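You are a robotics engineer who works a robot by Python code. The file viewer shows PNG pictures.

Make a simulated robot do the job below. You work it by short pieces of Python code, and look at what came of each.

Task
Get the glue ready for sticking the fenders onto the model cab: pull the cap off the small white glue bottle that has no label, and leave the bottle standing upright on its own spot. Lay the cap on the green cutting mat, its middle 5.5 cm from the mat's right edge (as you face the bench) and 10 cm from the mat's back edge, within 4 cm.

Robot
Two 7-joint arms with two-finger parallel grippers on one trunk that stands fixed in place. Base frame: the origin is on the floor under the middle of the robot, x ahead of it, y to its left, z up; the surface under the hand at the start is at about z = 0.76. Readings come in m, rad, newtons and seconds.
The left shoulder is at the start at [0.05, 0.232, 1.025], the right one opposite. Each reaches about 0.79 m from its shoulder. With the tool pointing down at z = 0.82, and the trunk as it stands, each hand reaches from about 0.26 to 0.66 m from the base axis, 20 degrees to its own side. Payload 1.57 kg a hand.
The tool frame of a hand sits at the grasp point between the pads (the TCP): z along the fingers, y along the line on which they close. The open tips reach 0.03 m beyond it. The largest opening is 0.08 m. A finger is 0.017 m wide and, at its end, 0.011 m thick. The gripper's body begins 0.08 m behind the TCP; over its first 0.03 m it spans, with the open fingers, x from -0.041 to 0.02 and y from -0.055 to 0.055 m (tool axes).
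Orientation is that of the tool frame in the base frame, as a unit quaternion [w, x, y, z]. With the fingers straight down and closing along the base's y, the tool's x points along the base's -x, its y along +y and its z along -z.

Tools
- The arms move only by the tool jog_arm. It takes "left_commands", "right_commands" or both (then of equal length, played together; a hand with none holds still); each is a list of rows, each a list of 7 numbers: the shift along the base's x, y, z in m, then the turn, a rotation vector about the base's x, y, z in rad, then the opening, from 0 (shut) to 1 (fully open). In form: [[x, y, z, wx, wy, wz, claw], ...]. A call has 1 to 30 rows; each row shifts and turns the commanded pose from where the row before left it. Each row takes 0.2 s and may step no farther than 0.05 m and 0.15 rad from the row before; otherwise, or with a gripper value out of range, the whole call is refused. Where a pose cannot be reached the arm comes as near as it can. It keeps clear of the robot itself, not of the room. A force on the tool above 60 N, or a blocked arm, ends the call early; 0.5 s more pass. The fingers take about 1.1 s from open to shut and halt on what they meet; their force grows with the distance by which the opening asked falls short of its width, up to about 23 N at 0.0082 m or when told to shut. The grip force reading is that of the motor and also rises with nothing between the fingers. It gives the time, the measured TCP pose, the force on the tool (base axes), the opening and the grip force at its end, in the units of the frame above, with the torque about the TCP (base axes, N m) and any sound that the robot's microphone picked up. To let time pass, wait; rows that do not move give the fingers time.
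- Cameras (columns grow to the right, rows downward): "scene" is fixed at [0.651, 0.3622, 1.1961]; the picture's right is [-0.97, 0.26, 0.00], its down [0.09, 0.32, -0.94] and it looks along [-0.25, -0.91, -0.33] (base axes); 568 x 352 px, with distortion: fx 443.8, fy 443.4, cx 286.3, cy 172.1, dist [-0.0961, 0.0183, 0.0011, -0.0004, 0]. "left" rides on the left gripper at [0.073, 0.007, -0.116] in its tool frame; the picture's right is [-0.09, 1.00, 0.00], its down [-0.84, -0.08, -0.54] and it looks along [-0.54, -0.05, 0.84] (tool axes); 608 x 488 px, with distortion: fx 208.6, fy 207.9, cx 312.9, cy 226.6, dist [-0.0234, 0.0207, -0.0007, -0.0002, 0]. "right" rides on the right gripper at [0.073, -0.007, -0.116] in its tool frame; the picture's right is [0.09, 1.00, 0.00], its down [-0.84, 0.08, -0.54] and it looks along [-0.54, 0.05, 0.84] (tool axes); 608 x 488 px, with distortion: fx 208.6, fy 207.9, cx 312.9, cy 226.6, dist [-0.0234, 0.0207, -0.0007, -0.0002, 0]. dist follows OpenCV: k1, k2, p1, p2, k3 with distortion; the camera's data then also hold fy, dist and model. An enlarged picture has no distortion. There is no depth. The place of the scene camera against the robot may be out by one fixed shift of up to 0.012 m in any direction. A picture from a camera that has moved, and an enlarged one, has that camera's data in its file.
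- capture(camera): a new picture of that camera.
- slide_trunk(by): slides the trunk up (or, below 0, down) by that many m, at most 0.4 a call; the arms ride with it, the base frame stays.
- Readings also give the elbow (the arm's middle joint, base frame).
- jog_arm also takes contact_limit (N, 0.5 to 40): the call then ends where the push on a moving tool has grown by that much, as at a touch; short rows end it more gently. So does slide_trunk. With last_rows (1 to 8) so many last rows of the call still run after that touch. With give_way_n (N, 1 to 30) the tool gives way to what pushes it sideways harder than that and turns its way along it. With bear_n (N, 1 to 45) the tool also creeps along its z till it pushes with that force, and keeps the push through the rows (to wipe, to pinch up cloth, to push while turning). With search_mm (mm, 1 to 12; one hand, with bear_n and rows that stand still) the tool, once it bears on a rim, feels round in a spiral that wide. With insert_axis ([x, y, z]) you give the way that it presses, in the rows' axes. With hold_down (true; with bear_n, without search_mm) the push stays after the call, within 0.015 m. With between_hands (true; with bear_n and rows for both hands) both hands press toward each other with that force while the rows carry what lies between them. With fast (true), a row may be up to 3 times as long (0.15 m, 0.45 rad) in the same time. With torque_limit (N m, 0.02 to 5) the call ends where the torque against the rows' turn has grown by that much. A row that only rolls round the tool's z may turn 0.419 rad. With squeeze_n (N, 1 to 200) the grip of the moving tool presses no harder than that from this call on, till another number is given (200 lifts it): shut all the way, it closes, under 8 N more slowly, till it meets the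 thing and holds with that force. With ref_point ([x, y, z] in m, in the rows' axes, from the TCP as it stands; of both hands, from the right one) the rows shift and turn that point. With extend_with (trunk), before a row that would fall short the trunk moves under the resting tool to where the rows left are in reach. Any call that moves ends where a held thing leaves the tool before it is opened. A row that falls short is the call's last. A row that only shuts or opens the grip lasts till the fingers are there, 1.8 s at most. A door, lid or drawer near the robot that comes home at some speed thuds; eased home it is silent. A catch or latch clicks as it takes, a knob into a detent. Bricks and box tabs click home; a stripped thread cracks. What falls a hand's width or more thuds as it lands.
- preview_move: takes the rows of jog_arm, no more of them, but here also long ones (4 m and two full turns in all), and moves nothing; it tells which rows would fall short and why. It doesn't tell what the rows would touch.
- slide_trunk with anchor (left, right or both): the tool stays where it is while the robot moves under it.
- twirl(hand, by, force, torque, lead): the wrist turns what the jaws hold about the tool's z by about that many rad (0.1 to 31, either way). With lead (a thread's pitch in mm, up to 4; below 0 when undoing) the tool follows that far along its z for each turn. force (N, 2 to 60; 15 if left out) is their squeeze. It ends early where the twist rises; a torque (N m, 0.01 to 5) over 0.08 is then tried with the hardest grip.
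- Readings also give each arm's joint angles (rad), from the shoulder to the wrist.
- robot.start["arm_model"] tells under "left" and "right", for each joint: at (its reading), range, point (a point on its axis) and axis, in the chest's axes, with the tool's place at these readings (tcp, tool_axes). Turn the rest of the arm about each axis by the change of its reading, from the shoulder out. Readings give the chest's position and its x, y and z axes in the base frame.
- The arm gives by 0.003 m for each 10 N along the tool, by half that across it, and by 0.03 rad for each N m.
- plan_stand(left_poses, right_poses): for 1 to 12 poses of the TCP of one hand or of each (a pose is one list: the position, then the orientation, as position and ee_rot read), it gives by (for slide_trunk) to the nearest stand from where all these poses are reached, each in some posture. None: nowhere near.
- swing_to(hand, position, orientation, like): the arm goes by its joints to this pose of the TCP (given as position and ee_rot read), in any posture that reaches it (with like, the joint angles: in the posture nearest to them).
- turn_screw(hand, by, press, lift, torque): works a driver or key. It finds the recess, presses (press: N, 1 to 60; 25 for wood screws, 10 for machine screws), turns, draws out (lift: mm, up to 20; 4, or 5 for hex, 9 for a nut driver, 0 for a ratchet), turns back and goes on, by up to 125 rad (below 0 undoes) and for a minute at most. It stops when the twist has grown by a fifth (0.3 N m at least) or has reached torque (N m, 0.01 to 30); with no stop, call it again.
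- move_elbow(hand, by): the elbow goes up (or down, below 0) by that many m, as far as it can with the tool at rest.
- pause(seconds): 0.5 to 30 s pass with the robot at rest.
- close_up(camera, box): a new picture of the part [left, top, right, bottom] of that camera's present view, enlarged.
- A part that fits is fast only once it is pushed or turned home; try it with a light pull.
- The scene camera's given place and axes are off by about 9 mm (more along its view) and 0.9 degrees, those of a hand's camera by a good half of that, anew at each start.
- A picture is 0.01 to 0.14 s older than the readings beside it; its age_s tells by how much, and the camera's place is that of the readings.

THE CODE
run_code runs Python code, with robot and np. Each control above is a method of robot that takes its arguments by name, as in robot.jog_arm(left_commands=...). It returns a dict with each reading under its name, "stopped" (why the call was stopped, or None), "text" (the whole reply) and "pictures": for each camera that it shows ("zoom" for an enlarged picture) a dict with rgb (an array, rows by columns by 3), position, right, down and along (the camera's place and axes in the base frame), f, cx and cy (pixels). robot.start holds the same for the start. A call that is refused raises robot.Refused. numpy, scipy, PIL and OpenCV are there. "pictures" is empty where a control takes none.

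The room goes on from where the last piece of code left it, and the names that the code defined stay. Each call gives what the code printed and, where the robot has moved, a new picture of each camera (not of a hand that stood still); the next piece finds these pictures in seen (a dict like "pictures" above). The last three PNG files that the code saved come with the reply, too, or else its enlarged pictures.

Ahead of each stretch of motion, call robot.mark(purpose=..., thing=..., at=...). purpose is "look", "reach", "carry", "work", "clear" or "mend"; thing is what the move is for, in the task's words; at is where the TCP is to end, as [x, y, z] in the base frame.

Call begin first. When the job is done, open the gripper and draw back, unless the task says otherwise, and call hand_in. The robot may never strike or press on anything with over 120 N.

Request:
begin()

```text
The code runs in /workdir/runs/start0.
t: 0.0
left_position: [0.4067, -0.0558, 1.1258]
left_ee_rot: [0.0, 0.0, 1.0, 0.0]
left_wrist_force: [-0.7, 0.1, 0.5]
left_ft_torque: [0.01, -0.02, 0.01]
left_opening: 0.0801
left_gripper_force: 0.0
left_joint angles: [2.248, -0.185, -1.478, 0.744, -1.052, 2.011, -2.063]
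left_elbow: [0.2727, 0.1574, 1.2058]
right_position: [0.3312, -0.3798, 1.0861]
right_ee_rot: [0.001, 0.0, 1.0, 0.0]
right_wrist_force: [-0.7, -0.6, -0.1]
right_ft_torque: [0.0, 0.05, 0.0]
right_opening: 0.08
right_gripper_force: 0.1
right_joint angles: [-0.061, 2.171, 0.529, 1.676, -0.892, 1.878, -2.742]
right_elbow: [0.0757, -0.4688, 1.2001]
trunk travel left (down, up): [-0.194, 0.249]
chest position: [0.0014, 0.0008, 1.0257]
chest axes: [[1.0, 0.0, 0.0], [0.0, 1.0, 0.0], [0.0, 0.0, 1.0]]
at 0 s; pictures: scene, right, left
```

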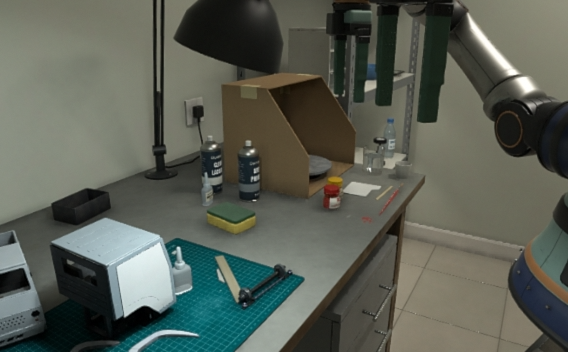

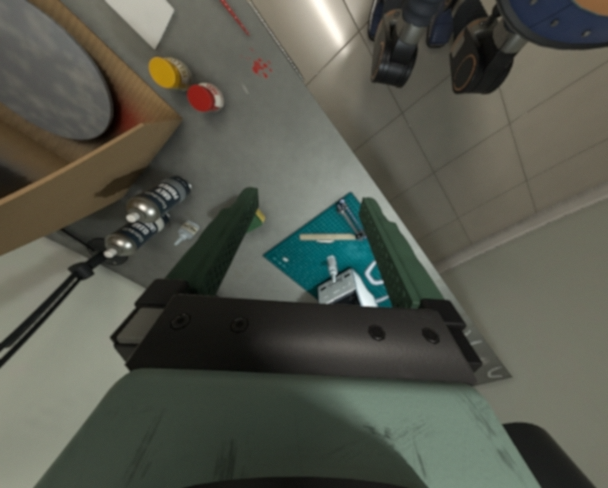

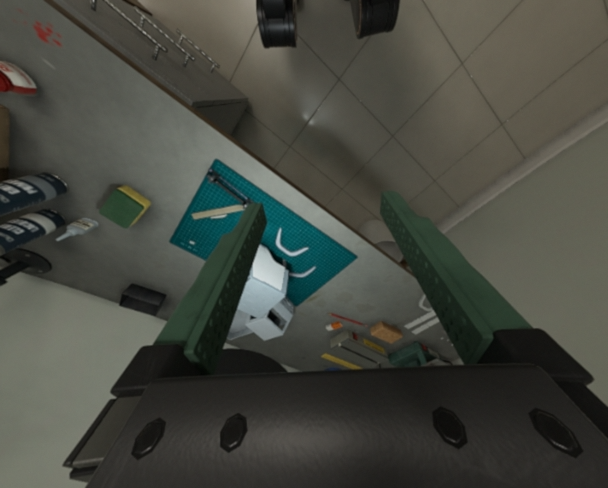

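```python
import cv2, json
from PIL import Image
print(robot.start.keys())
for k,p in robot.start['pictures'].items():
    print(k,{a:(b if a!='rgb' else b.shape) for a,b in p.items()})
print(robot.start['arm_model'])
Z={}
Z['s1']=robot.close_up(camera='scene',box=[120,220,320,352])['pictures']['zoom']
Z['s2']=robot.close_up(camera='scene',box=[135,235,230,305])['pictures']['zoom']
Z['s3']=robot.close_up(camera='scene',box=[170,130,280,240])['pictures']['zoom']
for k in Z:
    print(k,{a:(b if a!='rgb' else b.shape) for a,b in Z[k].items()})
    Image.fromarray(Z[k]['rgb']).save(k+'.png')
```

```text
dict_keys(['stopped', 'text', 't', 'left_position', 'left_ee_rot', 'left_wrist_force', 'left_ft_torque', 'left_opening', 'left_gripper_force', 'left_joint angles', 'left_elbow', 'right_position', 'right_ee_rot', 'right_wrist_force', 'right_ft_torque', 'right_opening', 'right_gripper_force', 'right_joint angles', 'right_elbow', 'trunk travel left (down, up)', 'chest position', 'chest axes', 'pictures', 'arm_model'])
scene {'position': array([0.651 , 0.3622, 1.1961]), 'right': array([-0.9655,  0.2605,  0.    ]), 'down': array([ 0.0863,  0.3197, -0.9436]), 'along': array([-0.2458, -0.911 , -0.3312]), 'f': 443.8, 'cx': 286.3, 'cy': 172.1, 'fy': 443.4, 'dist': array([-0.0961,  0.0183,  0.0011, -0.0004,  0.    ]), 'model': 'radial', 'age_s': 0.055, 'rgb': (352, 568, 3)}
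right {'position': array([ 0.2575, -0.3856,  1.2018]), 'right': array([-0.0917,  0.9958, -0.    ]), 'down': array([0.8378, 0.0771, 0.5405]), 'along': array([ 0.5382,  0.0494, -0.8414]), 'f': 208.6, 'cx': 312.9, 'cy': 226.6, 'fy': 207.9, 'dist': array([-0.0234,  0.0207, -0.0007, -0.0002,  0.    ]), 'model': 'radial', 'age_s': 0.032, 'rgb': (488, 608, 3)}
left {'position': array([ 0.3331, -0.05  ,  1.2411]), 'right': array([9.020e-02, 9.959e-01, 2.000e-04]), 'down': array([ 0.8374, -0.076 ,  0.5412]), 'along': array([ 0.5391, -0.0487, -0.8408]), 'f': 208.6, 'cx': 312.9, 'cy': 226.6, 'fy': 207.9, 'dist': array([-0.0234,  0.0207, -0.0007, -0.0002,  0.    ]), 'model': 'radial', 'age_s': 0.024, 'rgb': (488, 608, 3)}
{'left': {'at': [2.24833, -0.18413, -1.4776, 0.74368, -1.05243, 2.00992, -2.06228], 'range': [[-1.15192, 2.96706], [-0.40143, 2.56563], [-2.56563, 2.56563], [0.03491, 2.51327], [-2.86234, 2.86234], [-2.00713, 2.00713], [-3.00197, 3.00197]], 'point': [[0.05, 0.1677, 0.0], [0.05, 0.2321, 0.0], [0.1177, 0.2159, 0.0544], [0.2716, 0.1586, 0.1807], [0.3239, 0.0978, 0.2284], [0.4069, -0.0568, 0.3108], [0.4068, -0.0568, 0.2558]], 'axis': [[0.0, -1.0, 0.0], [-0.6269, 0.0, 0.7791], [-0.7659, 0.1831, -0.6163], [0.6109, -0.0915, -0.7864], [-0.428, 0.7975, -0.4253], [0.8812, 0.4727, -0.0004], [0.0003, 0.0003, 1.0]], 'slides': [False, False, False, False, False, False, False], 'tcp': [0.4068, -0.0568, 0.1008], 'tool_axes': [[-1.0, -0.0008, 0.0003], [-0.0008, 1.0, -0.0003], [-0.0003, -0.0003, -1.0]]}, 'right': {'at': [-0.06109, 2.17136, 0.52953, 1.67517, -0.89151, 1.87797, -2.74244], 'range': [[-1.15192, 2.96706], [-0.40143, 2.56563], [-2.56563, 2.56563], [0.03491, 2.51327], [-2.86234, 2.86234], [-2.00713, 2.00713], [-3.00197, 3.00197]], 'point': [[0.05, -0.1677, 0.0], [0.05, -0.2321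, 0.0], [0.053, -0.305, 0.0498], [0.0779, -0.4694, 0.1734], [0.1605, -0.4514, 0.2129], [0.3308, -0.3798, 0.2716], [0.3308, -0.3798, 0.2166]], 'axis': [[0.0, -1.0, 0.0], [-0.9981, 0.0, 0.0611], [0.0345, -0.825, 0.564], [-0.4608, 0.4877, 0.7415], [0.8784, 0.3698, 0.3026], [-0.388, 0.9217, 0.0], [0.0002, 0.0001, -1.0]], 'slides': [False, False, False, False, False, False, False], 'tcp': [0.3308, -0.3798, 0.0616], 'tool_axes': [[-1.0, 0.0006, -0.0002], [0.0006, 1.0, 0.0001], [0.0002, 0.0001, -1.0]]}}
s1 {'position': array([0.651 , 0.3622, 1.1961]), 'right': array([-0.9655,  0.2605,  0.    ]), 'down': array([ 0.0863,  0.3197, -0.9436]), 'along': array([-0.2458, -0.911 , -0.3312]), 'f': 1136.3, 'cx': 458.9, 'cy': -123.0, 'age_s': 0.055, 'rgb': (351, 568, 3)}
s2 {'position': array([0.651 , 0.3622, 1.1961]), 'right': array([-0.9655,  0.2605,  0.    ]), 'down': array([ 0.0863,  0.3197, -0.9436]), 'along': array([-0.2458, -0.911 , -0.3312]), 'f': 2155.8, 'cx': 795.3, 'cy': -307.0, 'age_s': 0.055, 'rgb': (351, 568, 3)}
s3 {'position': array([0.651 , 0.3622, 1.1961]), 'right': array([-0.9655,  0.2605,  0.    ]), 'down': array([ 0.0863,  0.3197, -0.9436]), 'along': array([-0.2458, -0.911 , -0.3312]), 'f': 1403.9, 'cx': 479.3, 'cy': 134.2, 'age_s': 0.055, 'rgb': (351, 568, 3)}
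at 0 s; pictures: s1.png, s2.png, s3.png
```

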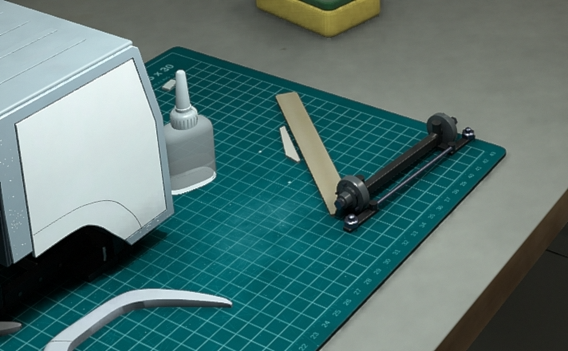

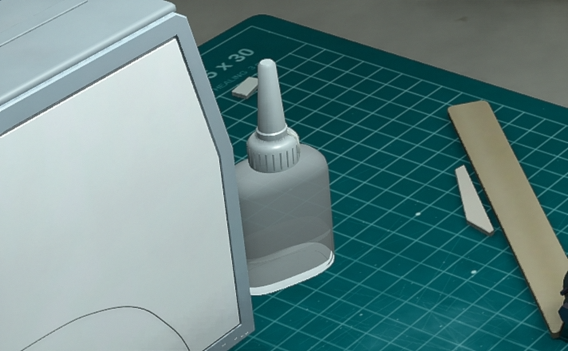

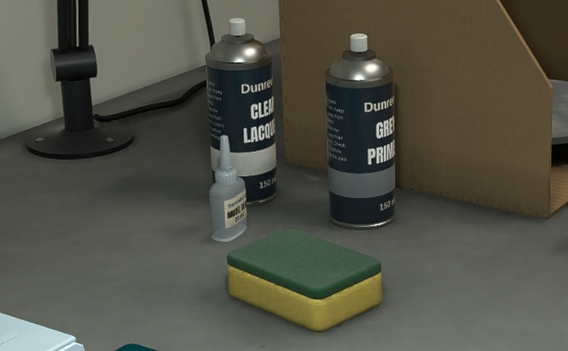

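```python
Z['r1']=robot.close_up(camera='right',box=[255,180,415,310])['pictures']['zoom']
Z['r2']=robot.close_up(camera='right',box=[295,235,385,308])['pictures']['zoom']
Z['l1']=robot.close_up(camera='left',box=[150,150,380,350])['pictures']['zoom']
for k in ['r1','r2','l1']:
    print(k,{a:(b if a!='rgb' else b.shape) for a,b in Z[k].items()})
    Image.fromarray(Z[k]['rgb']).resize((1216,976),Image.LANCZOS).save(k+'.png')
```

```text
r1 {'position': array([ 0.2575, -0.3856,  1.2018]), 'right': array([-0.0917,  0.9958, -0.    ]), 'down': array([0.8378, 0.0771, 0.5405]), 'along': array([ 0.5382,  0.0494, -0.8414]), 'f': 773.4, 'cx': 221.1, 'cy': 173.8, 'age_s': 0.032, 'rgb': (486, 608, 3)}
r2 {'position': array([ 0.2575, -0.3856,  1.2018]), 'right': array([-0.0917,  0.9958, -0.    ]), 'down': array([0.8378, 0.0771, 0.5405]), 'along': array([ 0.5382,  0.0494, -0.8414]), 'f': 1376.6, 'cx': 123.9, 'cy': -55.6, 'age_s': 0.032, 'rgb': (486, 608, 3)}
l1 {'position': array([ 0.3331, -0.05  ,  1.2411]), 'right': array([9.020e-02, 9.959e-01, 2.000e-04]), 'down': array([ 0.8374, -0.076 ,  0.5412]), 'along': array([ 0.5391, -0.0487, -0.8408]), 'f': 502.4, 'cx': 419.9, 'cy': 185.7, 'age_s': 0.024, 'rgb': (486, 608, 3)}
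at 0 s; pictures: r1.png, r2.png, l1.png
```

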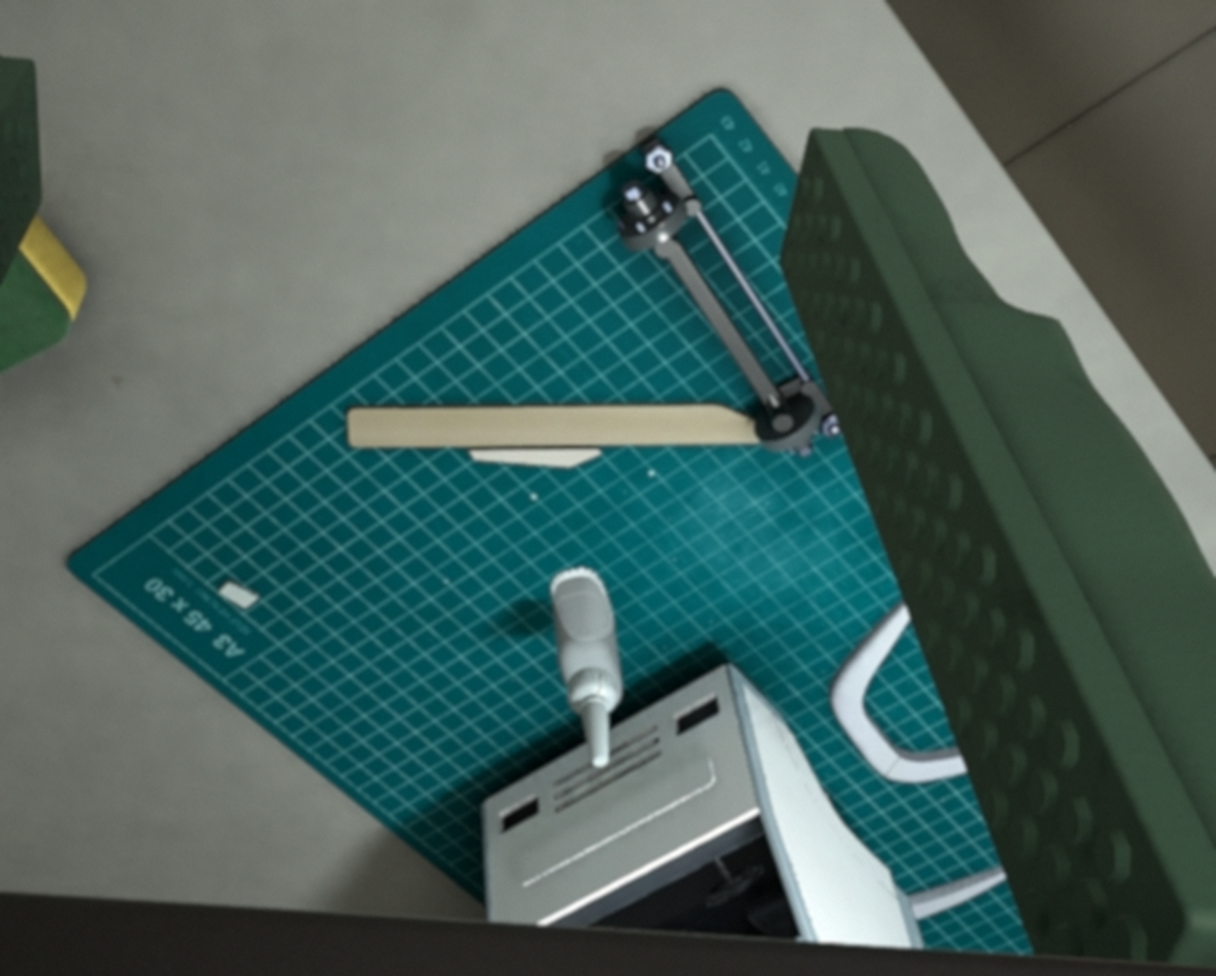

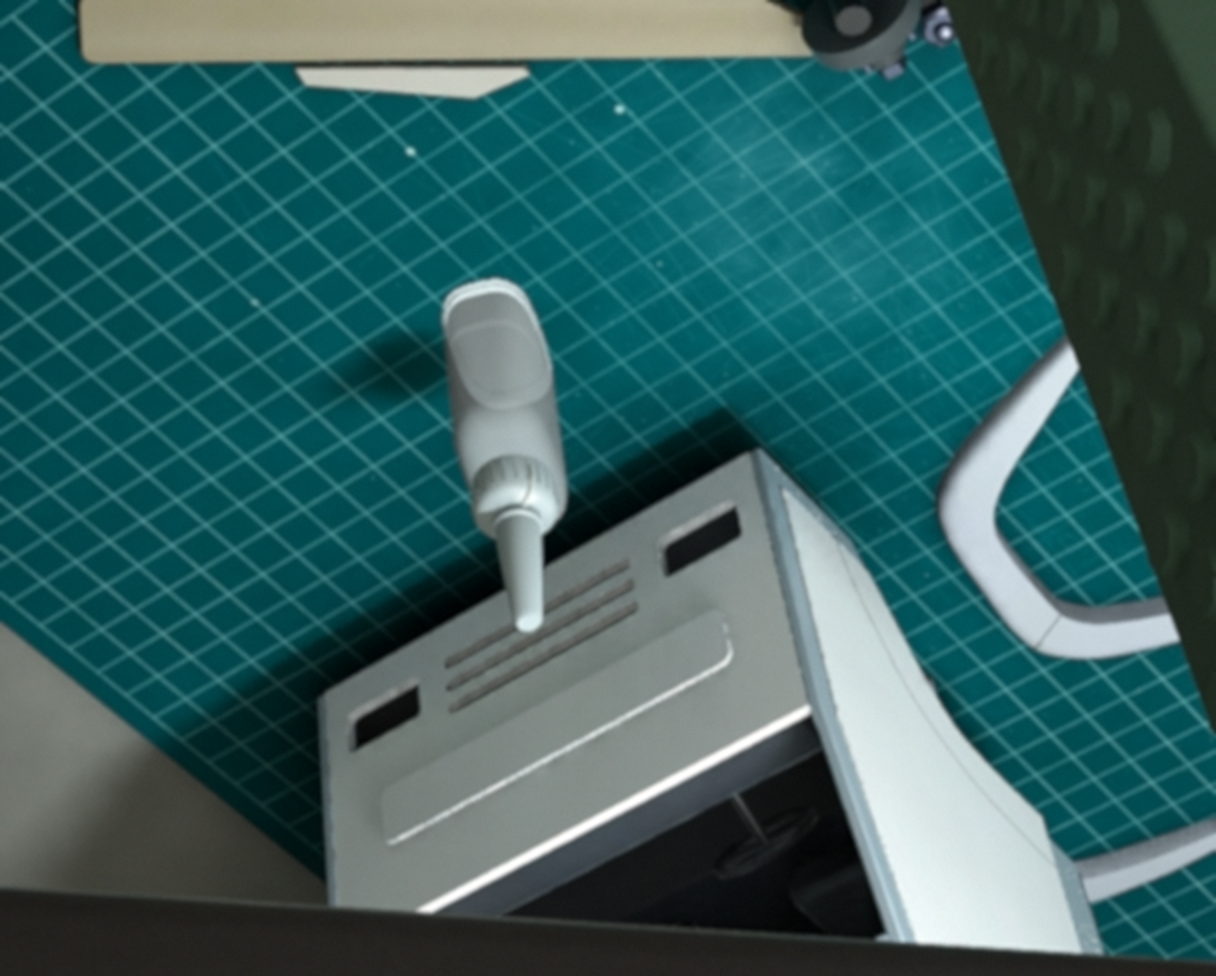

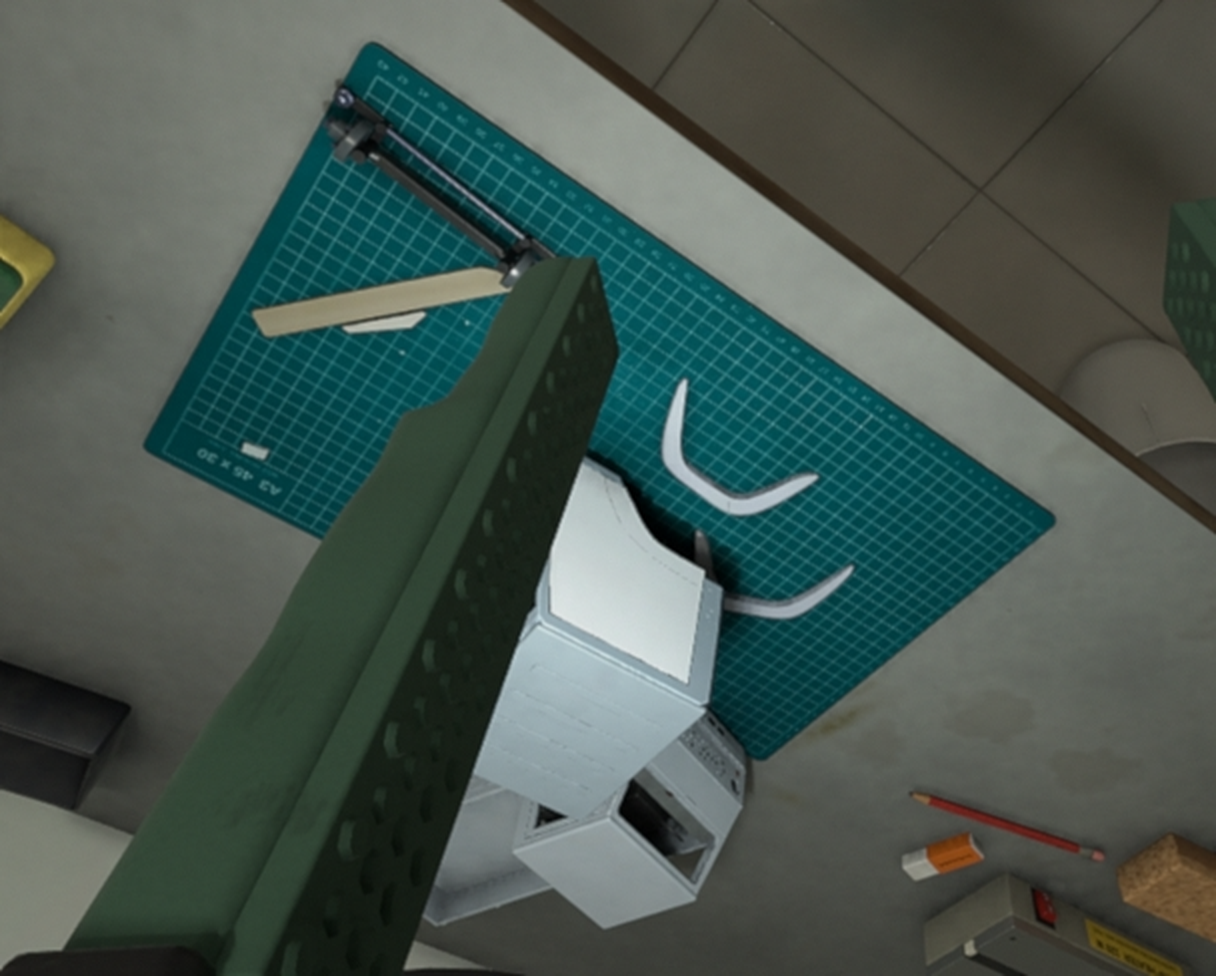

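```python
np.set_printoptions(precision=4,suppress=True)
def ray(p,u,v):
    if 'dist' in p:
        K=np.array([[p['f'],0,p['cx']],[0,p['fy'],p['cy']],[0,0,1]])
        x,y=cv2.undistortPoints(np.array([[[u,v]]],float),K,np.array(p['dist'])).ravel()
    else:
        x=(u-p['cx'])/p['f'];y=(v-p['cy'])/p['f']
    d=p['along']+x*p['right']+y*p['down']
    return np.array(p['position']),d/np.linalg.norm(d)
def onz(p,u,v,z):
    o,d=ray(p,u,v);return o+d*(z-o[2])/d[2]
def tri(obs):
    A=np.zeros((3,3));b=np.zeros(3);R=[]
    for p,u,v in obs:
        o,d=ray(p,u,v);M=np.eye(3)-np.outer(d,d);A+=M;b+=M@o;R.append((M,o))
    X=np.linalg.solve(A,b)
    return X,[round(float(np.linalg.norm(M@(X-o))),4) for M,o in R]
def proj(p,X):
    d=np.array(X)-p['position'];x=d@p['right']/(d@p['along']);y=d@p['down']/(d@p['along'])
    if 'dist' in p:
        k1,k2,p1,p2,k3=p['dist'];r2=x*x+y*y;s=1+k1*r2+k2*r2*r2
        x,y=x*s+2*p1*x*y+p2*(r2+2*x*x),y*s+p1*(r2+2*y*y)+2*p2*x*y
        return np.array([p['cx']+p['f']*x,p['cy']+p['fy']*y])
    return np.array([p['cx']+p['f']*x,p['cy']+p['f']*y])
def h(k,u,v): return (Z[k],(u+.5)/2-.5,(v+.5)*486/976-.5)
def s(k,u,v): return (Z[k],u,v)
F={'FR':[h('r1',727,84),h('l1',370,38),s('s1',509,150)],
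'BR':[h('r1',63,563),h('l1',141,448),s('s1',177,45)],
'chip':[h('r1',238,595),h('l1',255,451),s('s2',246,87)],
'dot1':[h('r2',410,151),h('l1',402,352),s('s2',418,214)],
'dot2':[h('r2',620,109),h('l1',467,323),s('s2',473,272)],
'stick':[h('r1',348,408),h('l1',250,313),s('s2',487,100)],
'tip':[h('r2',528,622),s('s2',267,62)],
'capbase':[h('r2',518,520),s('s2',272,131)],
'cabcorner':[h('r2',756,450),s('s2',255,330)],
}
for k,o in F.items():
    print(k,tri(o), 'hands',tri(o[:2]),[onz(*a,0.762) for a in o])
print('FL',onz(*h('l1',1060,519),.762),'BL',onz(*h('l1',760,763),.762))
print('edge',onz(*h('l1',505,0),.76),onz(*h('l1',1215,533),.76))
```

```text
FR (array([ 0.4383, -0.2823,  0.7576]), [0.0014, 0.0017, 0.0029]) hands (array([ 0.4366, -0.2815,  0.7586]), [0.0003, 0.0003]) [array([ 0.4356, -0.2823,  0.762 ]), array([ 0.4356, -0.2798,  0.762 ]), array([ 0.4428, -0.2779,  0.762 ])]
BR (array([ 0.6543, -0.4955,  0.7594]), [0.0059, 0.0031, 0.0032]) hands (array([ 0.6496, -0.4927,  0.763 ]), [0.0042, 0.0042]) [array([ 0.645 , -0.4913,  0.762 ]), array([ 0.655 , -0.4971,  0.762 ]), array([ 0.657, -0.494,  0.762])]
chip (array([ 0.6623, -0.429 ,  0.7605]), [0.0051, 0.0023, 0.003]) hands (array([ 0.6588, -0.4274,  0.7625]), [0.0035, 0.0035]) [array([ 0.6547, -0.4264,  0.762 ]), array([ 0.6633, -0.4304,  0.762 ]), array([ 0.6648, -0.4298,  0.762 ])]
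dot1 (array([ 0.6051, -0.3221,  0.7587]), [0.0036, 0.0007, 0.0029]) hands (array([ 0.6035, -0.3213,  0.7587]), [0.0021, 0.0021]) [array([ 0.5983, -0.3215,  0.762 ]), array([ 0.604 , -0.3206,  0.762 ]), array([ 0.6076, -0.3204,  0.762 ])]
dot2 (array([ 0.5904, -0.2808,  0.7586]), [0.0034, 0.0005, 0.003]) hands (array([ 0.5893, -0.2801,  0.7578]), [0.0019, 0.0019]) [array([ 0.5839, -0.2809,  0.762 ]), array([ 0.5891, -0.279 ,  0.762 ]), array([ 0.5929, -0.2794,  0.762 ])]
stick (array([ 0.5707, -0.3926,  0.7619]), [0.0047, 0.0024, 0.0027]) hands (array([ 0.5673, -0.3909,  0.7651]), [0.0032, 0.0032]) [array([ 0.5657, -0.3902,  0.762 ]), array([ 0.5723, -0.3952,  0.762 ]), array([ 0.5731, -0.3945,  0.762 ])]
tip (array([ 0.6524, -0.2976,  0.8396]), [0.0038, 0.0038]) hands (array([ 0.6524, -0.2976,  0.8396]), [0.0038, 0.0038]) [array([ 0.7307, -0.2779,  0.762 ]), array([ 0.6559, -0.4485,  0.762 ])]
capbase (array([ 0.6526, -0.2974,  0.8134]), [0.0041, 0.0041]) hands (array([ 0.6526, -0.2974,  0.8134]), [0.0041, 0.0041]) [array([ 0.6988, -0.2848,  0.762 ]), array([ 0.6561, -0.3926,  0.762 ])]
cabcorner (array([ 0.6636, -0.2414,  0.776 ]), [0.003, 0.003]) hands (array([ 0.6636, -0.2414,  0.776 ]), [0.003, 0.003]) [array([ 0.6731, -0.2361,  0.762 ]), array([ 0.6664, -0.2653,  0.762 ])]
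FL [0.76   0.0493 0.762 ] BL [ 0.9816 -0.1695  0.762 ]
edge [ 0.4251 -0.2131  0.76  ] [0.7824 0.1479 0.76  ]
at 0 s; pictures: none, as the robot has not moved
```

```python
from scipy.spatial.transform import Rotation as Rot
from scipy.optimize import least_squares
from scipy import ndimage as ndi
# mat frame: origin front right corner, a = to the right (negative on mat), b = to the back
FR=np.array([0.437,-0.282,0.760]); ang=np.radians(-44.5)
eb=np.array([np.cos(ang),np.sin(ang),0]); ea=np.array([eb[1],-eb[0],0])
def projN(p,X):
    d=X-p['position'];w=d@p['along'];x=d@p['right']/w;y=d@p['down']/w
    if 'dist' in p:
        k1,k2,p1,p2,k3=p['dist'];r2=x*x+y*y;s=1+k1*r2+k2*r2*r2
        x,y=x*s+2*p1*x*y+p2*(r2+2*x*x),y*s+p1*(r2+2*y*y)+2*p2*x*y
        return np.stack([p['cx']+p['f']*x,p['cy']+p['fy']*y],-1)
    return np.stack([p['cx']+p['f']*x,p['cy']+p['f']*y],-1)
def rect(p,O,ea,eb,a0=-0.30,a1=0.02,b0=-0.02,b1=0.32,res=3000):
    A,B=np.meshgrid(np.arange(a0,a1,1/res),np.arange(b1,b0,-1/res))
    X=O+A[...,None]*ea+B[...,None]*eb
    uv=projN(p,X).astype(np.float32)
    return cv2.remap(p['rgb'],uv[...,0],uv[...,1],cv2.INTER_CUBIC)
for k in ['r1','l1','s1']:
    Image.fromarray(rect(Z[k],FR,ea,eb)).save('rect_'+k+'.png')
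```

```text
at 0 s; pictures: rect_r1.png, rect_l1.png, rect_s1.png
```

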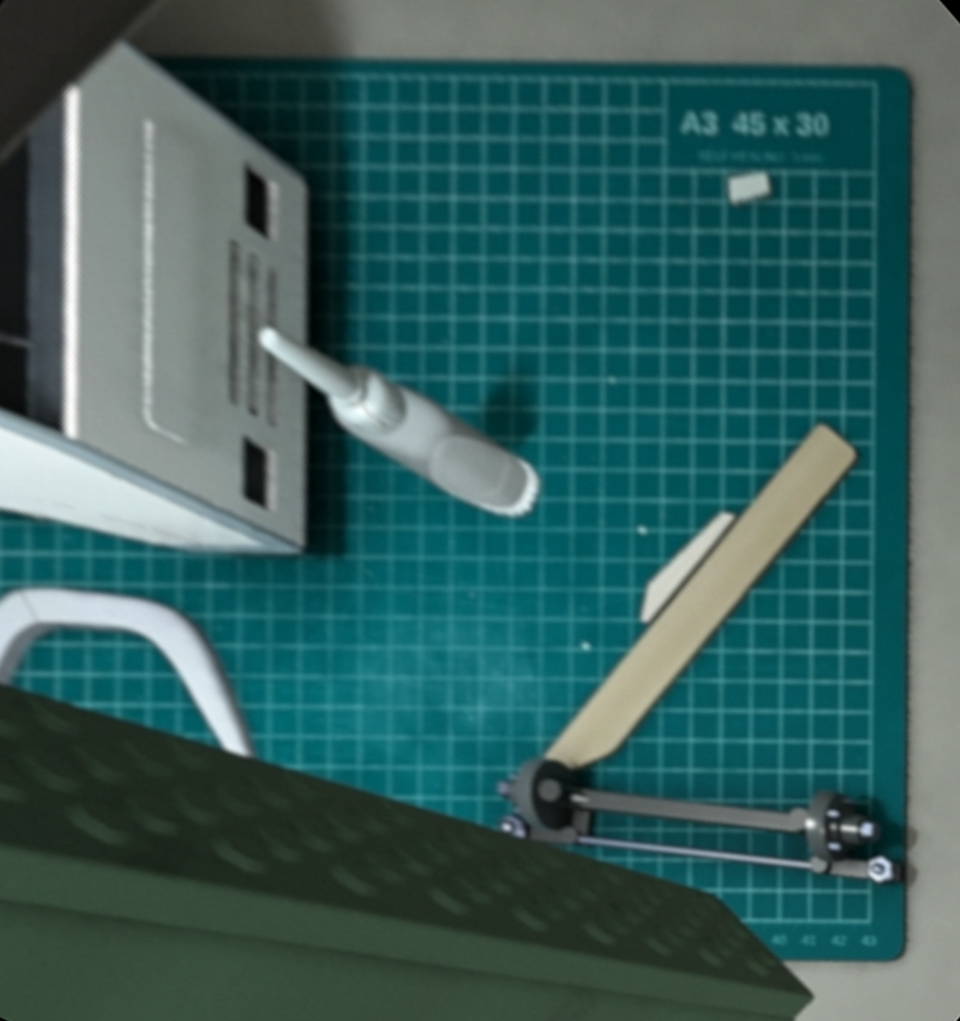

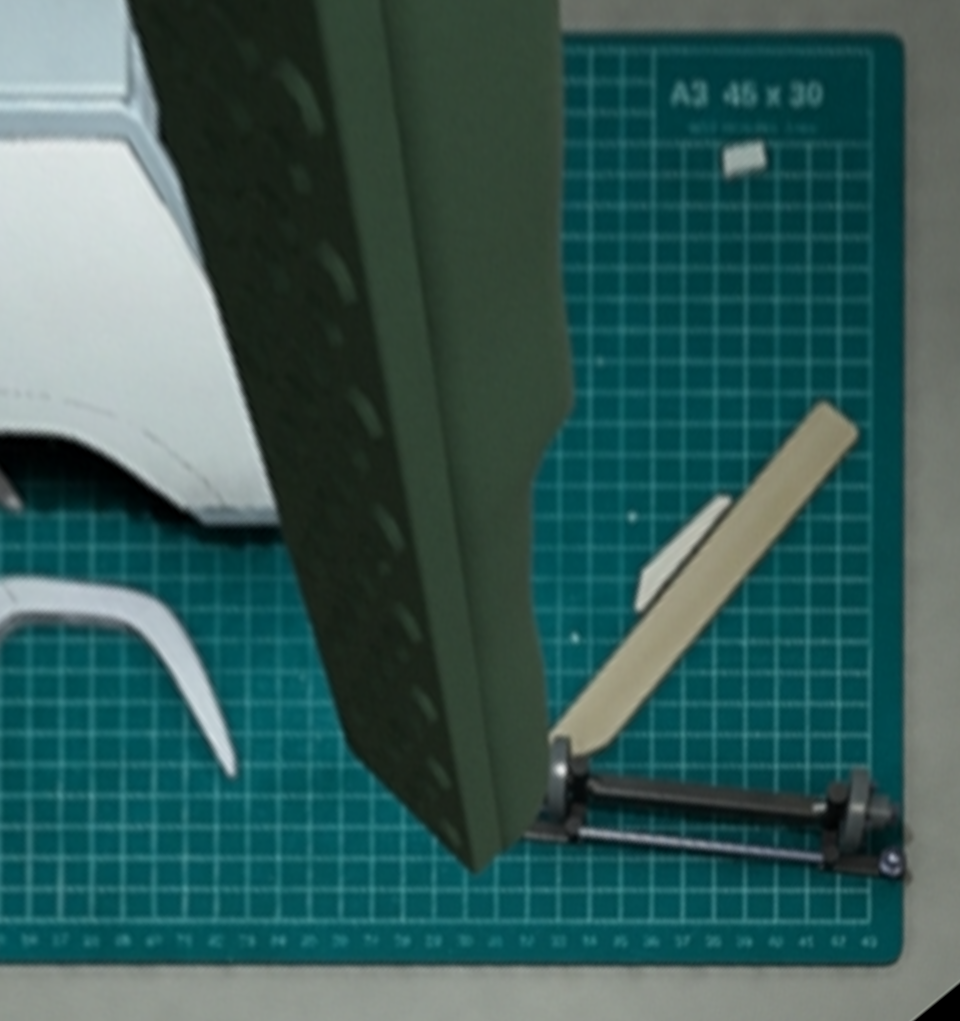

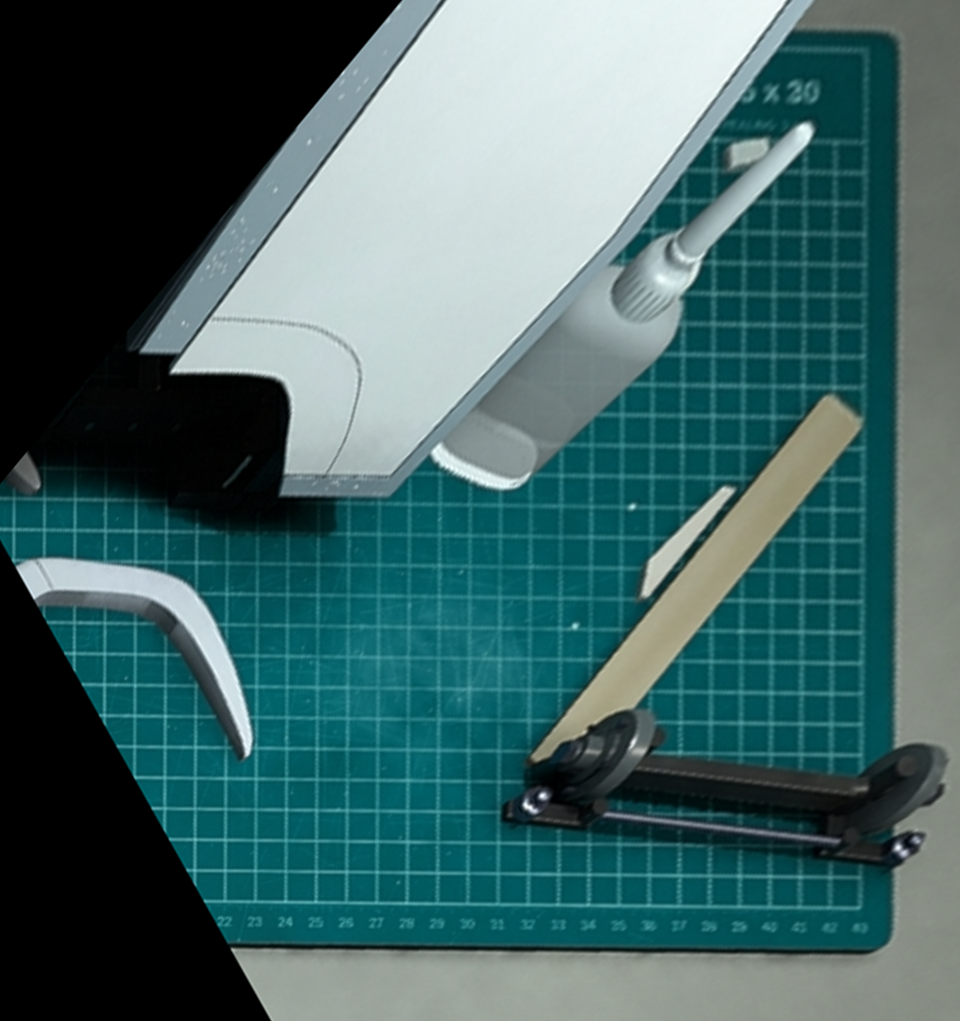

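```python
def Kof(p):
    return np.array([[p['f'],0,p['cx']],[0,p.get('fy',p['f']),p['cy']],[0,0,1.]]),np.array(p.get('dist',np.zeros(5)),float)
def withpose(p,rv,tv):
    R=cv2.Rodrigues(rv)[0];q=dict(p);q['position']=(-R.T@tv).ravel();q['right'],q['down'],q['along']=R;return q
def pnp(p,G,uv,q0=None):
    K,D=Kof(p)
    if q0 is None:
        ok,rv,tv=cv2.solvePnP(np.array(G,float),np.array(uv,float),K,D,flags=cv2.SOLVEPNP_IPPE)
    else:
        R=np.array([q0['right'],q0['down'],q0['along']]);rv=cv2.Rodrigues(R)[0];tv=(-R@q0['position']).reshape(3,1)
    rv,tv=cv2.solvePnPRefineLM(np.array(G,float),np.array(uv,float),K,D,rv,tv)
    return withpose(p,rv,tv)
EX,EY,EZ=np.eye(3)
def gridfit(p,q,it=3,thr=0.72):
    T=np.zeros((23,23),np.float32);T[11,:]=1;T[:,11]=1;T=cv2.GaussianBlur(T,(0,0),1.8)
    for _ in range(it):
        im=rect(q,np.zeros(3),EX,EY,-0.44,0.01,-0.01,0.29)
        g=im.astype(np.float32).mean(2);C=cv2.matchTemplate(g,T,cv2.TM_CCOEFF_NORMED)
        G=[];U=[]
        for i in range(-42,0):
            for j in range(1,28):
                u=int(round((i*.01+.44)*3000));v=int(round((.29-j*.01)*3000))
                pa=im[v-11:v+12,u-11:u+12].astype(int)
                if np.mean((pa[...,1]-pa[...,0])>20)<0.97: continue
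                W=C[v-11-11:v-11+12,u-11-11:u-11+12];y,x=np.unravel_index(W.argmax(),W.shape)
                if W.max()<thr or min(x,y)==0 or max(x,y)==22: continue
                dx=.5*(W[y,x-1]-W[y,x+1])/(W[y,x-1]-2*W[y,x]+W[y,x+1]);dy=.5*(W[y-1,x]-W[y+1,x])/(W[y-1,x]-2*W[y,x]+W[y+1,x])
                G.append([i*.01,j*.01,0]);U.append(projN(q,np.array([i*.01+(x+dx-11)/3000,j*.01-(y+dy-11)/3000,0])))
        G=np.array(G);U=np.array(U)
        q=pnp(p,G,U,q);e=np.linalg.norm(projN(q,G)-U,axis=1);m=e<max(2.5*np.median(e),.3)
        G,U=G[m],U[m];q=pnp(p,G,U,q)
    e=np.linalg.norm(projN(q,G)-U,axis=1)
    q['G']=G;q['U']=U
    print('n',len(G),'rms',np.sqrt((e**2).mean()))
    return q
def unrect(k,u,v): return projN(Z[k],FR+(-.3+u/3000)*ea+(.32-v/3000)*eb)
G0=[[0,0,0],[0,.28,0],[0,.25,0],[-.07,.25,0]]
Q={}
Q['r1']=pnp(Z['r1'],G0+[[-.04,0,0]],[unrect('r1',*a) for a in [(869,921),(876,83),(875,173),(665,170),(749,920)]])
Q['l1']=pnp(Z['l1'],G0+[[-.2,0,0]],[unrect('l1',*a) for a in [(870,921),(872,50),(871,143),(654,143),(247,921)]])
Q['s1']=pnp(Z['s1'],G0[:3]+[[-.2,0,0],[-.1,0,0]],[unrect('s1',*a) for a in [(860,907),(865,48),(864,141),(255,902),(558,904)]])
def Rof(p): return np.array([p['right'],p['down'],p['along']]).T
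def matpose(p,q):
    R=Rof(p)@Rof(q).T;return p['position']-R@q['position'],R
for k in Q:
    Q[k]=gridfit(Z[k],Q[k],4)
    O,R=matpose(Z[k],Q[k]);print(k,O,np.degrees(Rot.from_matrix(R).as_euler('xyz')),'bottle',O+R@[-.127,.15,0])
    Image.fromarray(rect(Q[k],np.zeros(3),EX,EY)).save('rect_'+k+'.png') if k=='s1' else None
```

```text
n 394 rms 0.1043596557902301
r1 [ 0.4542 -0.2834  0.7582] [   0.1069    0.4167 -134.9448] bottle [ 0.6501 -0.2995  0.7594]
n 544 rms 0.10742732830371393
l1 [ 0.4493 -0.2754  0.777 ] [   0.0046    0.068  -134.5867] bottle [ 0.6452 -0.2903  0.7771]
n 268 rms 0.058126269266313646
s1 [ 0.4621 -0.2738  0.7673] [   0.1662    0.5751 -134.6811] bottle [ 0.658 -0.289  0.769]
at 0 s; pictures: rect_s1.png
```

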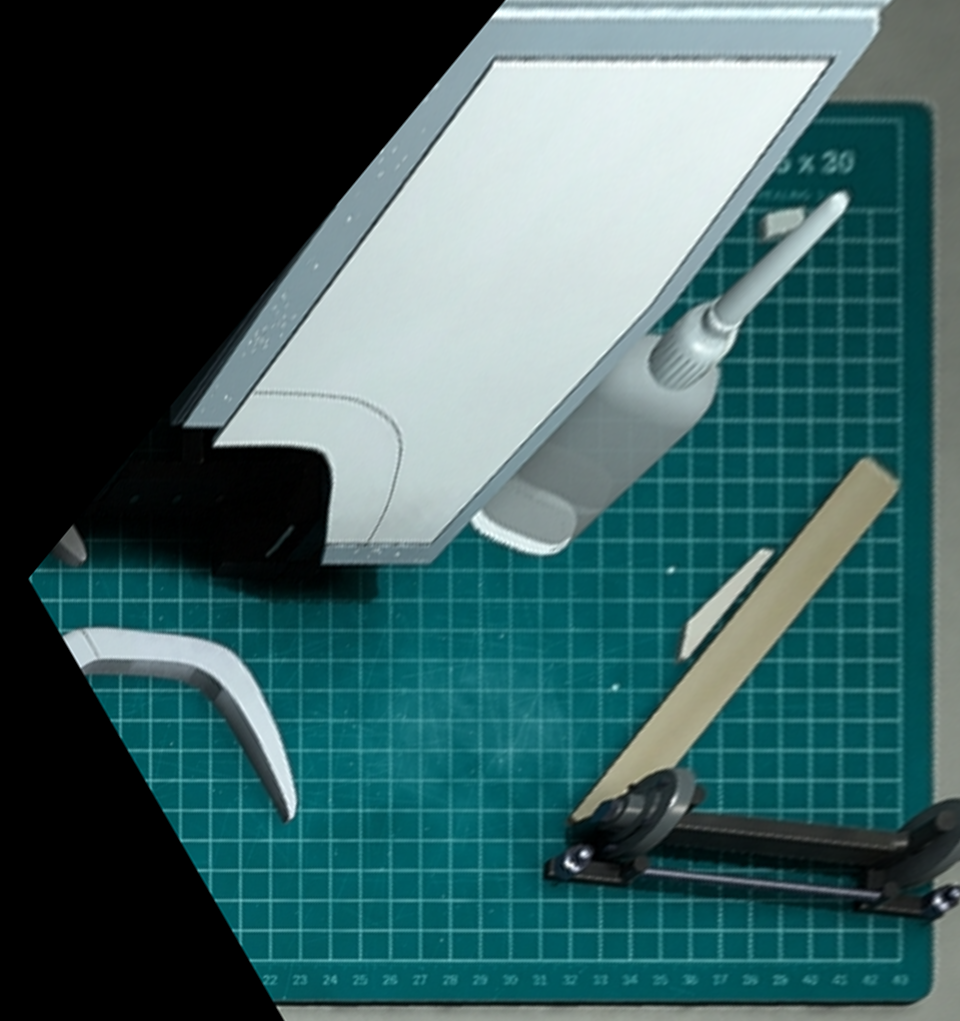

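```python
def inpose(p,q):
    r=dict(p)
    for a in ['position','right','down','along']: r[a]=q[a]
    return r
def H(k,u,v):
    p,u,v=h(k,u,v);return inpose(p,Q[k[0]+'1']),u,v
def S(k,u,v): return inpose(Z[k],Q['s1']),u,v
print('tip',tri([H('r2',528,620),S('s2',267,66)]))
print('capbase',tri([H('r2',519,524),S('s2',272,129)]))
print('cab low',tri([H('r2',756,450),S('s2',255,330)]))
print('cab top front near',tri([H('l1',540,614),S('s2',184,14)]))
print('cab top rear near',tri([H('l1',708,705),S('s1',-3,120)]))
Z['rf']=robot.close_up(camera='right',box=[215,165,415,325])['pictures']['zoom']
Z['lf']=robot.close_up(camera='left',box=[220,165,420,325])['pictures']['zoom']
Z['s4']=robot.close_up(camera='scene',box=[140,242,225,298])['pictures']['zoom']
for k in ['rf','lf']:
    Image.fromarray(Z[k]['rgb']).resize((1216,976),Image.LANCZOS).save(k+'.png');print(Z[k]['rgb'].shape)
Image.fromarray(cv2.resize(Z['s4']['rgb'][:,130:430],None,fx=3,fy=3,interpolation=cv2.INTER_CUBIC)).save('s4.png')
```

```text
tip (array([-0.1279,  0.1463,  0.0788]), [0.0004, 0.0004])
capbase (array([-0.1277,  0.1461,  0.055 ]), [0.0001, 0.0001])
cab low (array([-0.1743,  0.1146,  0.0172]), [0.0005, 0.0005])
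cab top front near (array([-0.1908,  0.1138,  0.1336]), [0.0006, 0.0006])
cab top rear near (array([-0.2847,  0.1113,  0.1375]), [0.0002, 0.0002])
(486, 608, 3)
(486, 608, 3)
at 0 s; pictures: rf.png, lf.png, s4.png
```

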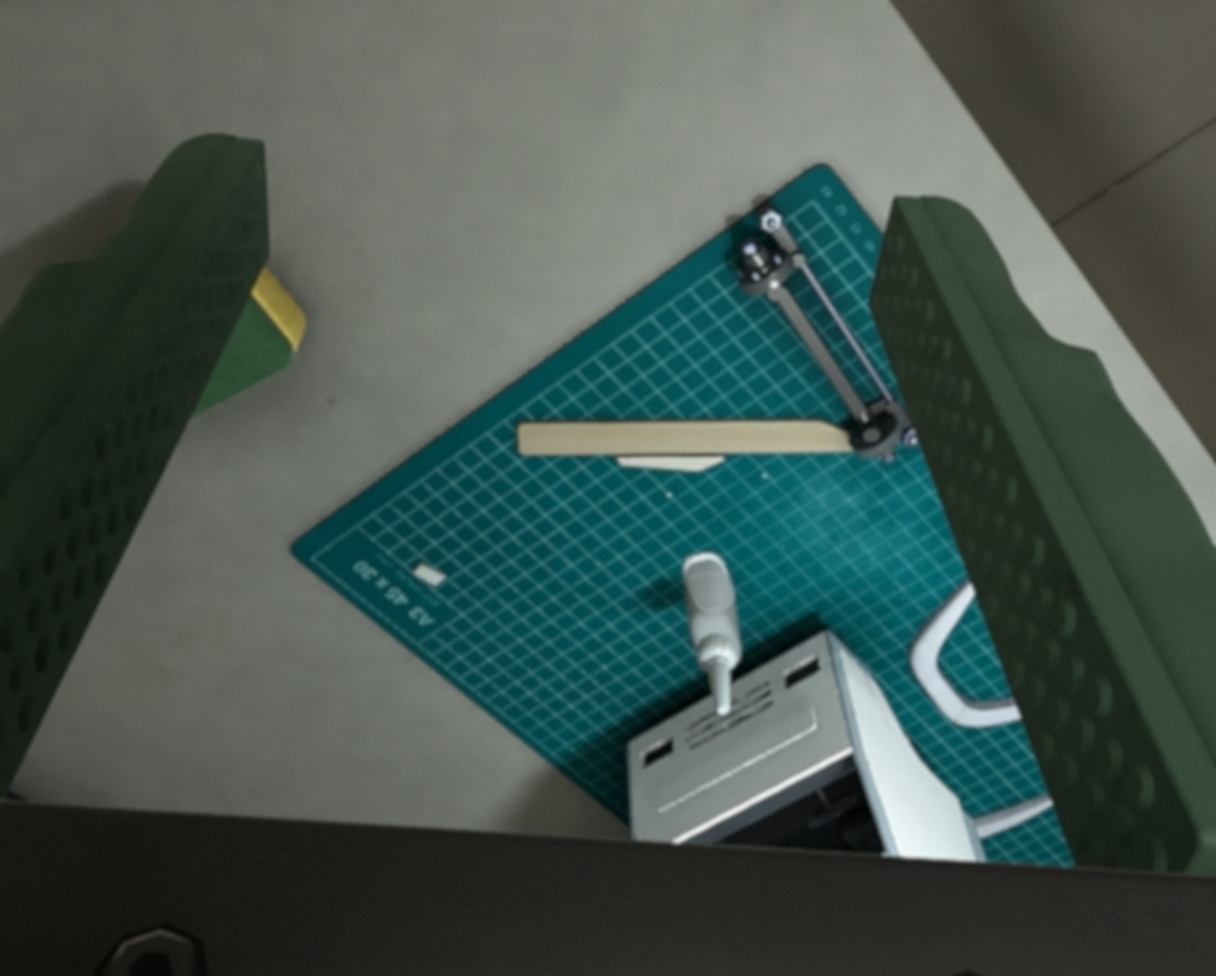

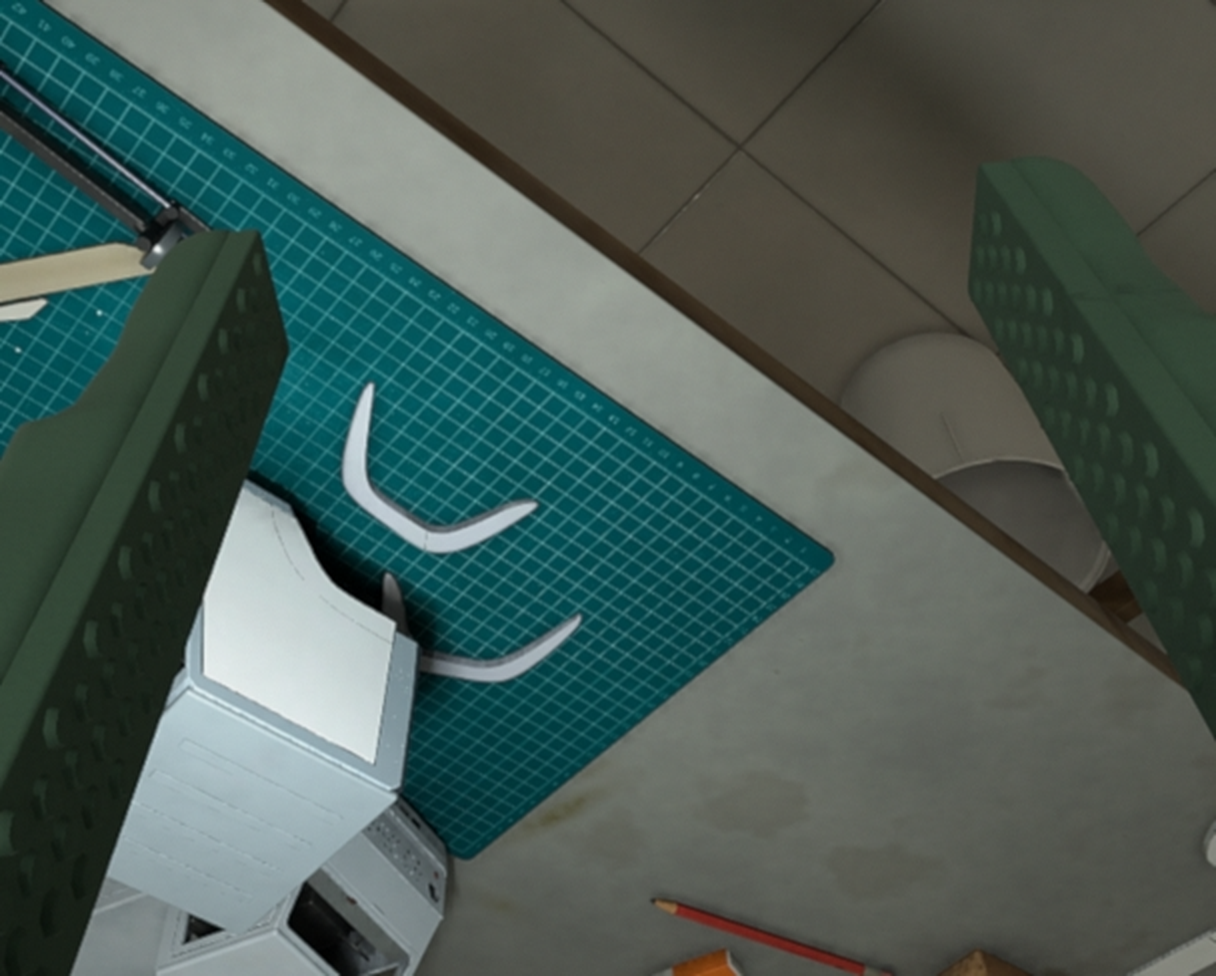

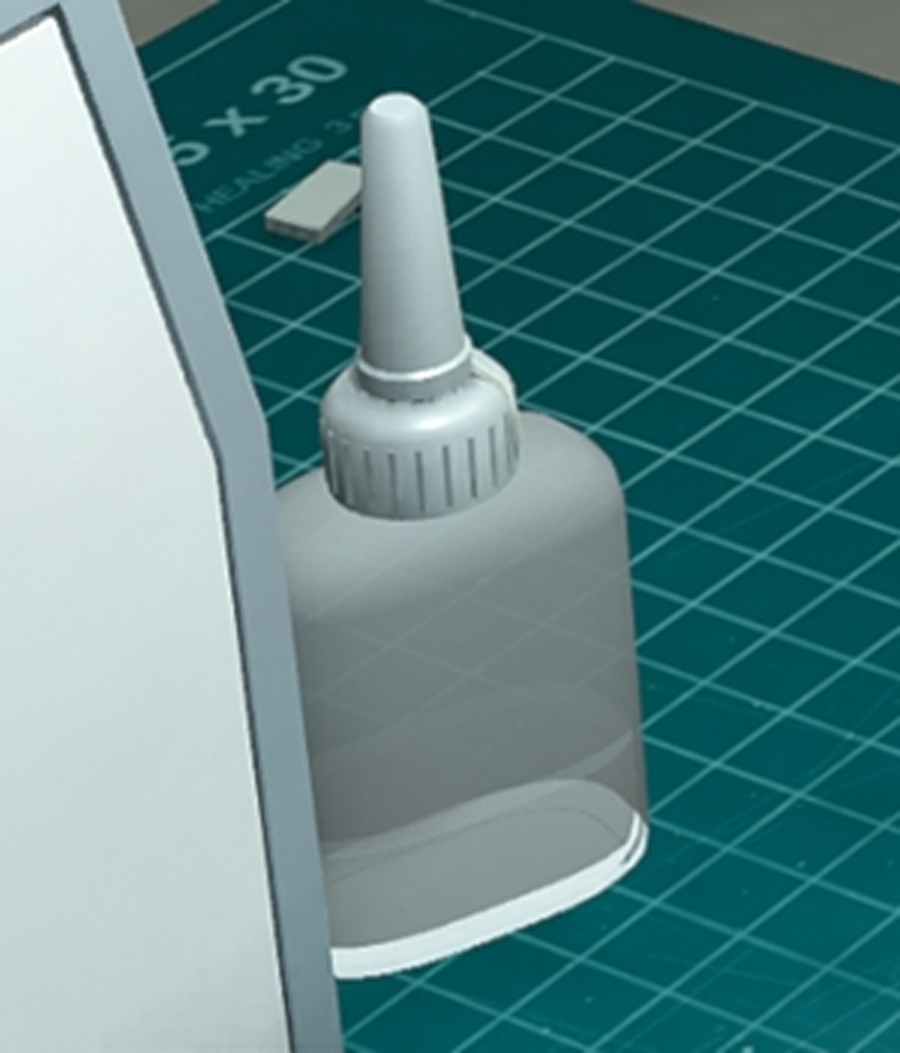

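```python
def qR(q): return Rot.from_quat([q[1],q[2],q[3],q[0]]).as_matrix()
st=robot.start
Bm=np.array([-0.1278,0.1462,0])
def S4(u,v): return S('s4',(u+.5)/3-.5+130,(v+.5)/3-.5)
def prof(a,b):
    out=[]
    for uv in (a,b):
        o,d=ray(*S4(*uv));n=(Bm-o)*[1,1,0];n/=np.linalg.norm(n);out.append(o+d*((Bm-o)@n)/(d@n))
    return 'dia %.4f z %.4f'%(np.linalg.norm(out[0]-out[1]),(out[0][2]+out[1][2])/2)
print('top',prof((370,108),(422,102)));print('top2',prof((361,125),(431,116)));print('cone low',prof((361,355),(465,340)));print('flange',prof((357,362),(472,347)));print('cap bottom',prof((358,378),(472,363)))
print('collar top',prof((320,422),(516,396)));print('collar bot',prof((326,475),(521,450)))
tips={'right':('rf',[(262,141),(270,255),(895,197),(869,303)]),'left':('lf',[(260,232),(289,351),(980,166),(968,294)])}
CAM={}
for hand,(k,pts) in tips.items():
    Rt=qR(st[hand+'_ee_rot']);Pt=np.array(st[hand+'_position']);p=Z[k]
    Rc=Rt.T@Rof(p);pc=Rt.T@(p['position']-Pt)
    uv=np.array([h(k,*a)[1:] for a in pts])
    def f(x):
        q=dict(p);q['position']=x[:3];q['right'],q['down'],q['along']=Rc.T
        w=x[3];X=np.array([[w,-.04,.03],[-w,-.04,.03],[w,.04,.03],[-w,.04,.03]])
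        return (projN(q,X)-uv).ravel()
    r=least_squares(f,list(pc)+[.0085]);print(hand,pc,r.x,r.fun)
    CAM[hand]=(r.x[:3],Rc)
    O,R=matpose(p,Q[k[0]+'1']);print('bottle',O+R@Bm+Rt@(r.x[:3]-pc))
# bottle foot outline
for uv in [(335,978),(380,977),(450,962),(520,935),(600,897),(635,872),(648,840)]: print(onz(*S4(*uv),0)-Bm)
for uv in [(443,310),(452,290),(470,281),(497,276),(520,285),(535,305)]: print(onz(*H('r2',*uv),0)-Bm)
```

```text
top dia 0.0044 z 0.0801
top2 dia 0.0060 z 0.0786
cone low dia 0.0090 z 0.0561
flange dia 0.0099 z 0.0554
cap bottom dia 0.0098 z 0.0538
collar top dia 0.0169 z 0.0499
collar bot dia 0.0169 z 0.0445
right [ 0.0735 -0.0058 -0.1158] [ 0.0712 -0.0043 -0.1174  0.0079] [ 0.472   0.4021 -0.5179 -0.1956 -0.0674 -0.4654  0.0919  0.2562]
bottle [ 0.6502 -0.2947  0.761 ]
left [ 0.0736  0.0058 -0.1153] [ 0.0671 -0.0002 -0.0975  0.0079] [-0.1998 -1.4942  0.007  -0.9377  0.1044  1.469   0.0887  0.8962]
bottle [ 0.6496 -0.2931  0.7593]
[-0.0154  0.0005  0.    ]
[-0.0133 -0.0029  0.    ]
[-0.0084 -0.0067  0.    ]
[-0.0022 -0.0093  0.    ]
[ 0.006  -0.0115  0.    ]
[ 0.0106 -0.0116  0.    ]
[ 0.0151 -0.0092  0.    ]
[0.0133 0.0046 0.    ]
[ 0.0164 -0.0002  0.    ]
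[ 0.016  -0.0046  0.    ]
[ 0.0134 -0.0098  0.    ]
[ 0.0084 -0.0121 -0.    ]
[ 0.002  -0.0112  0.    ]
at 0 s; pictures: none, as the robot has not moved
```

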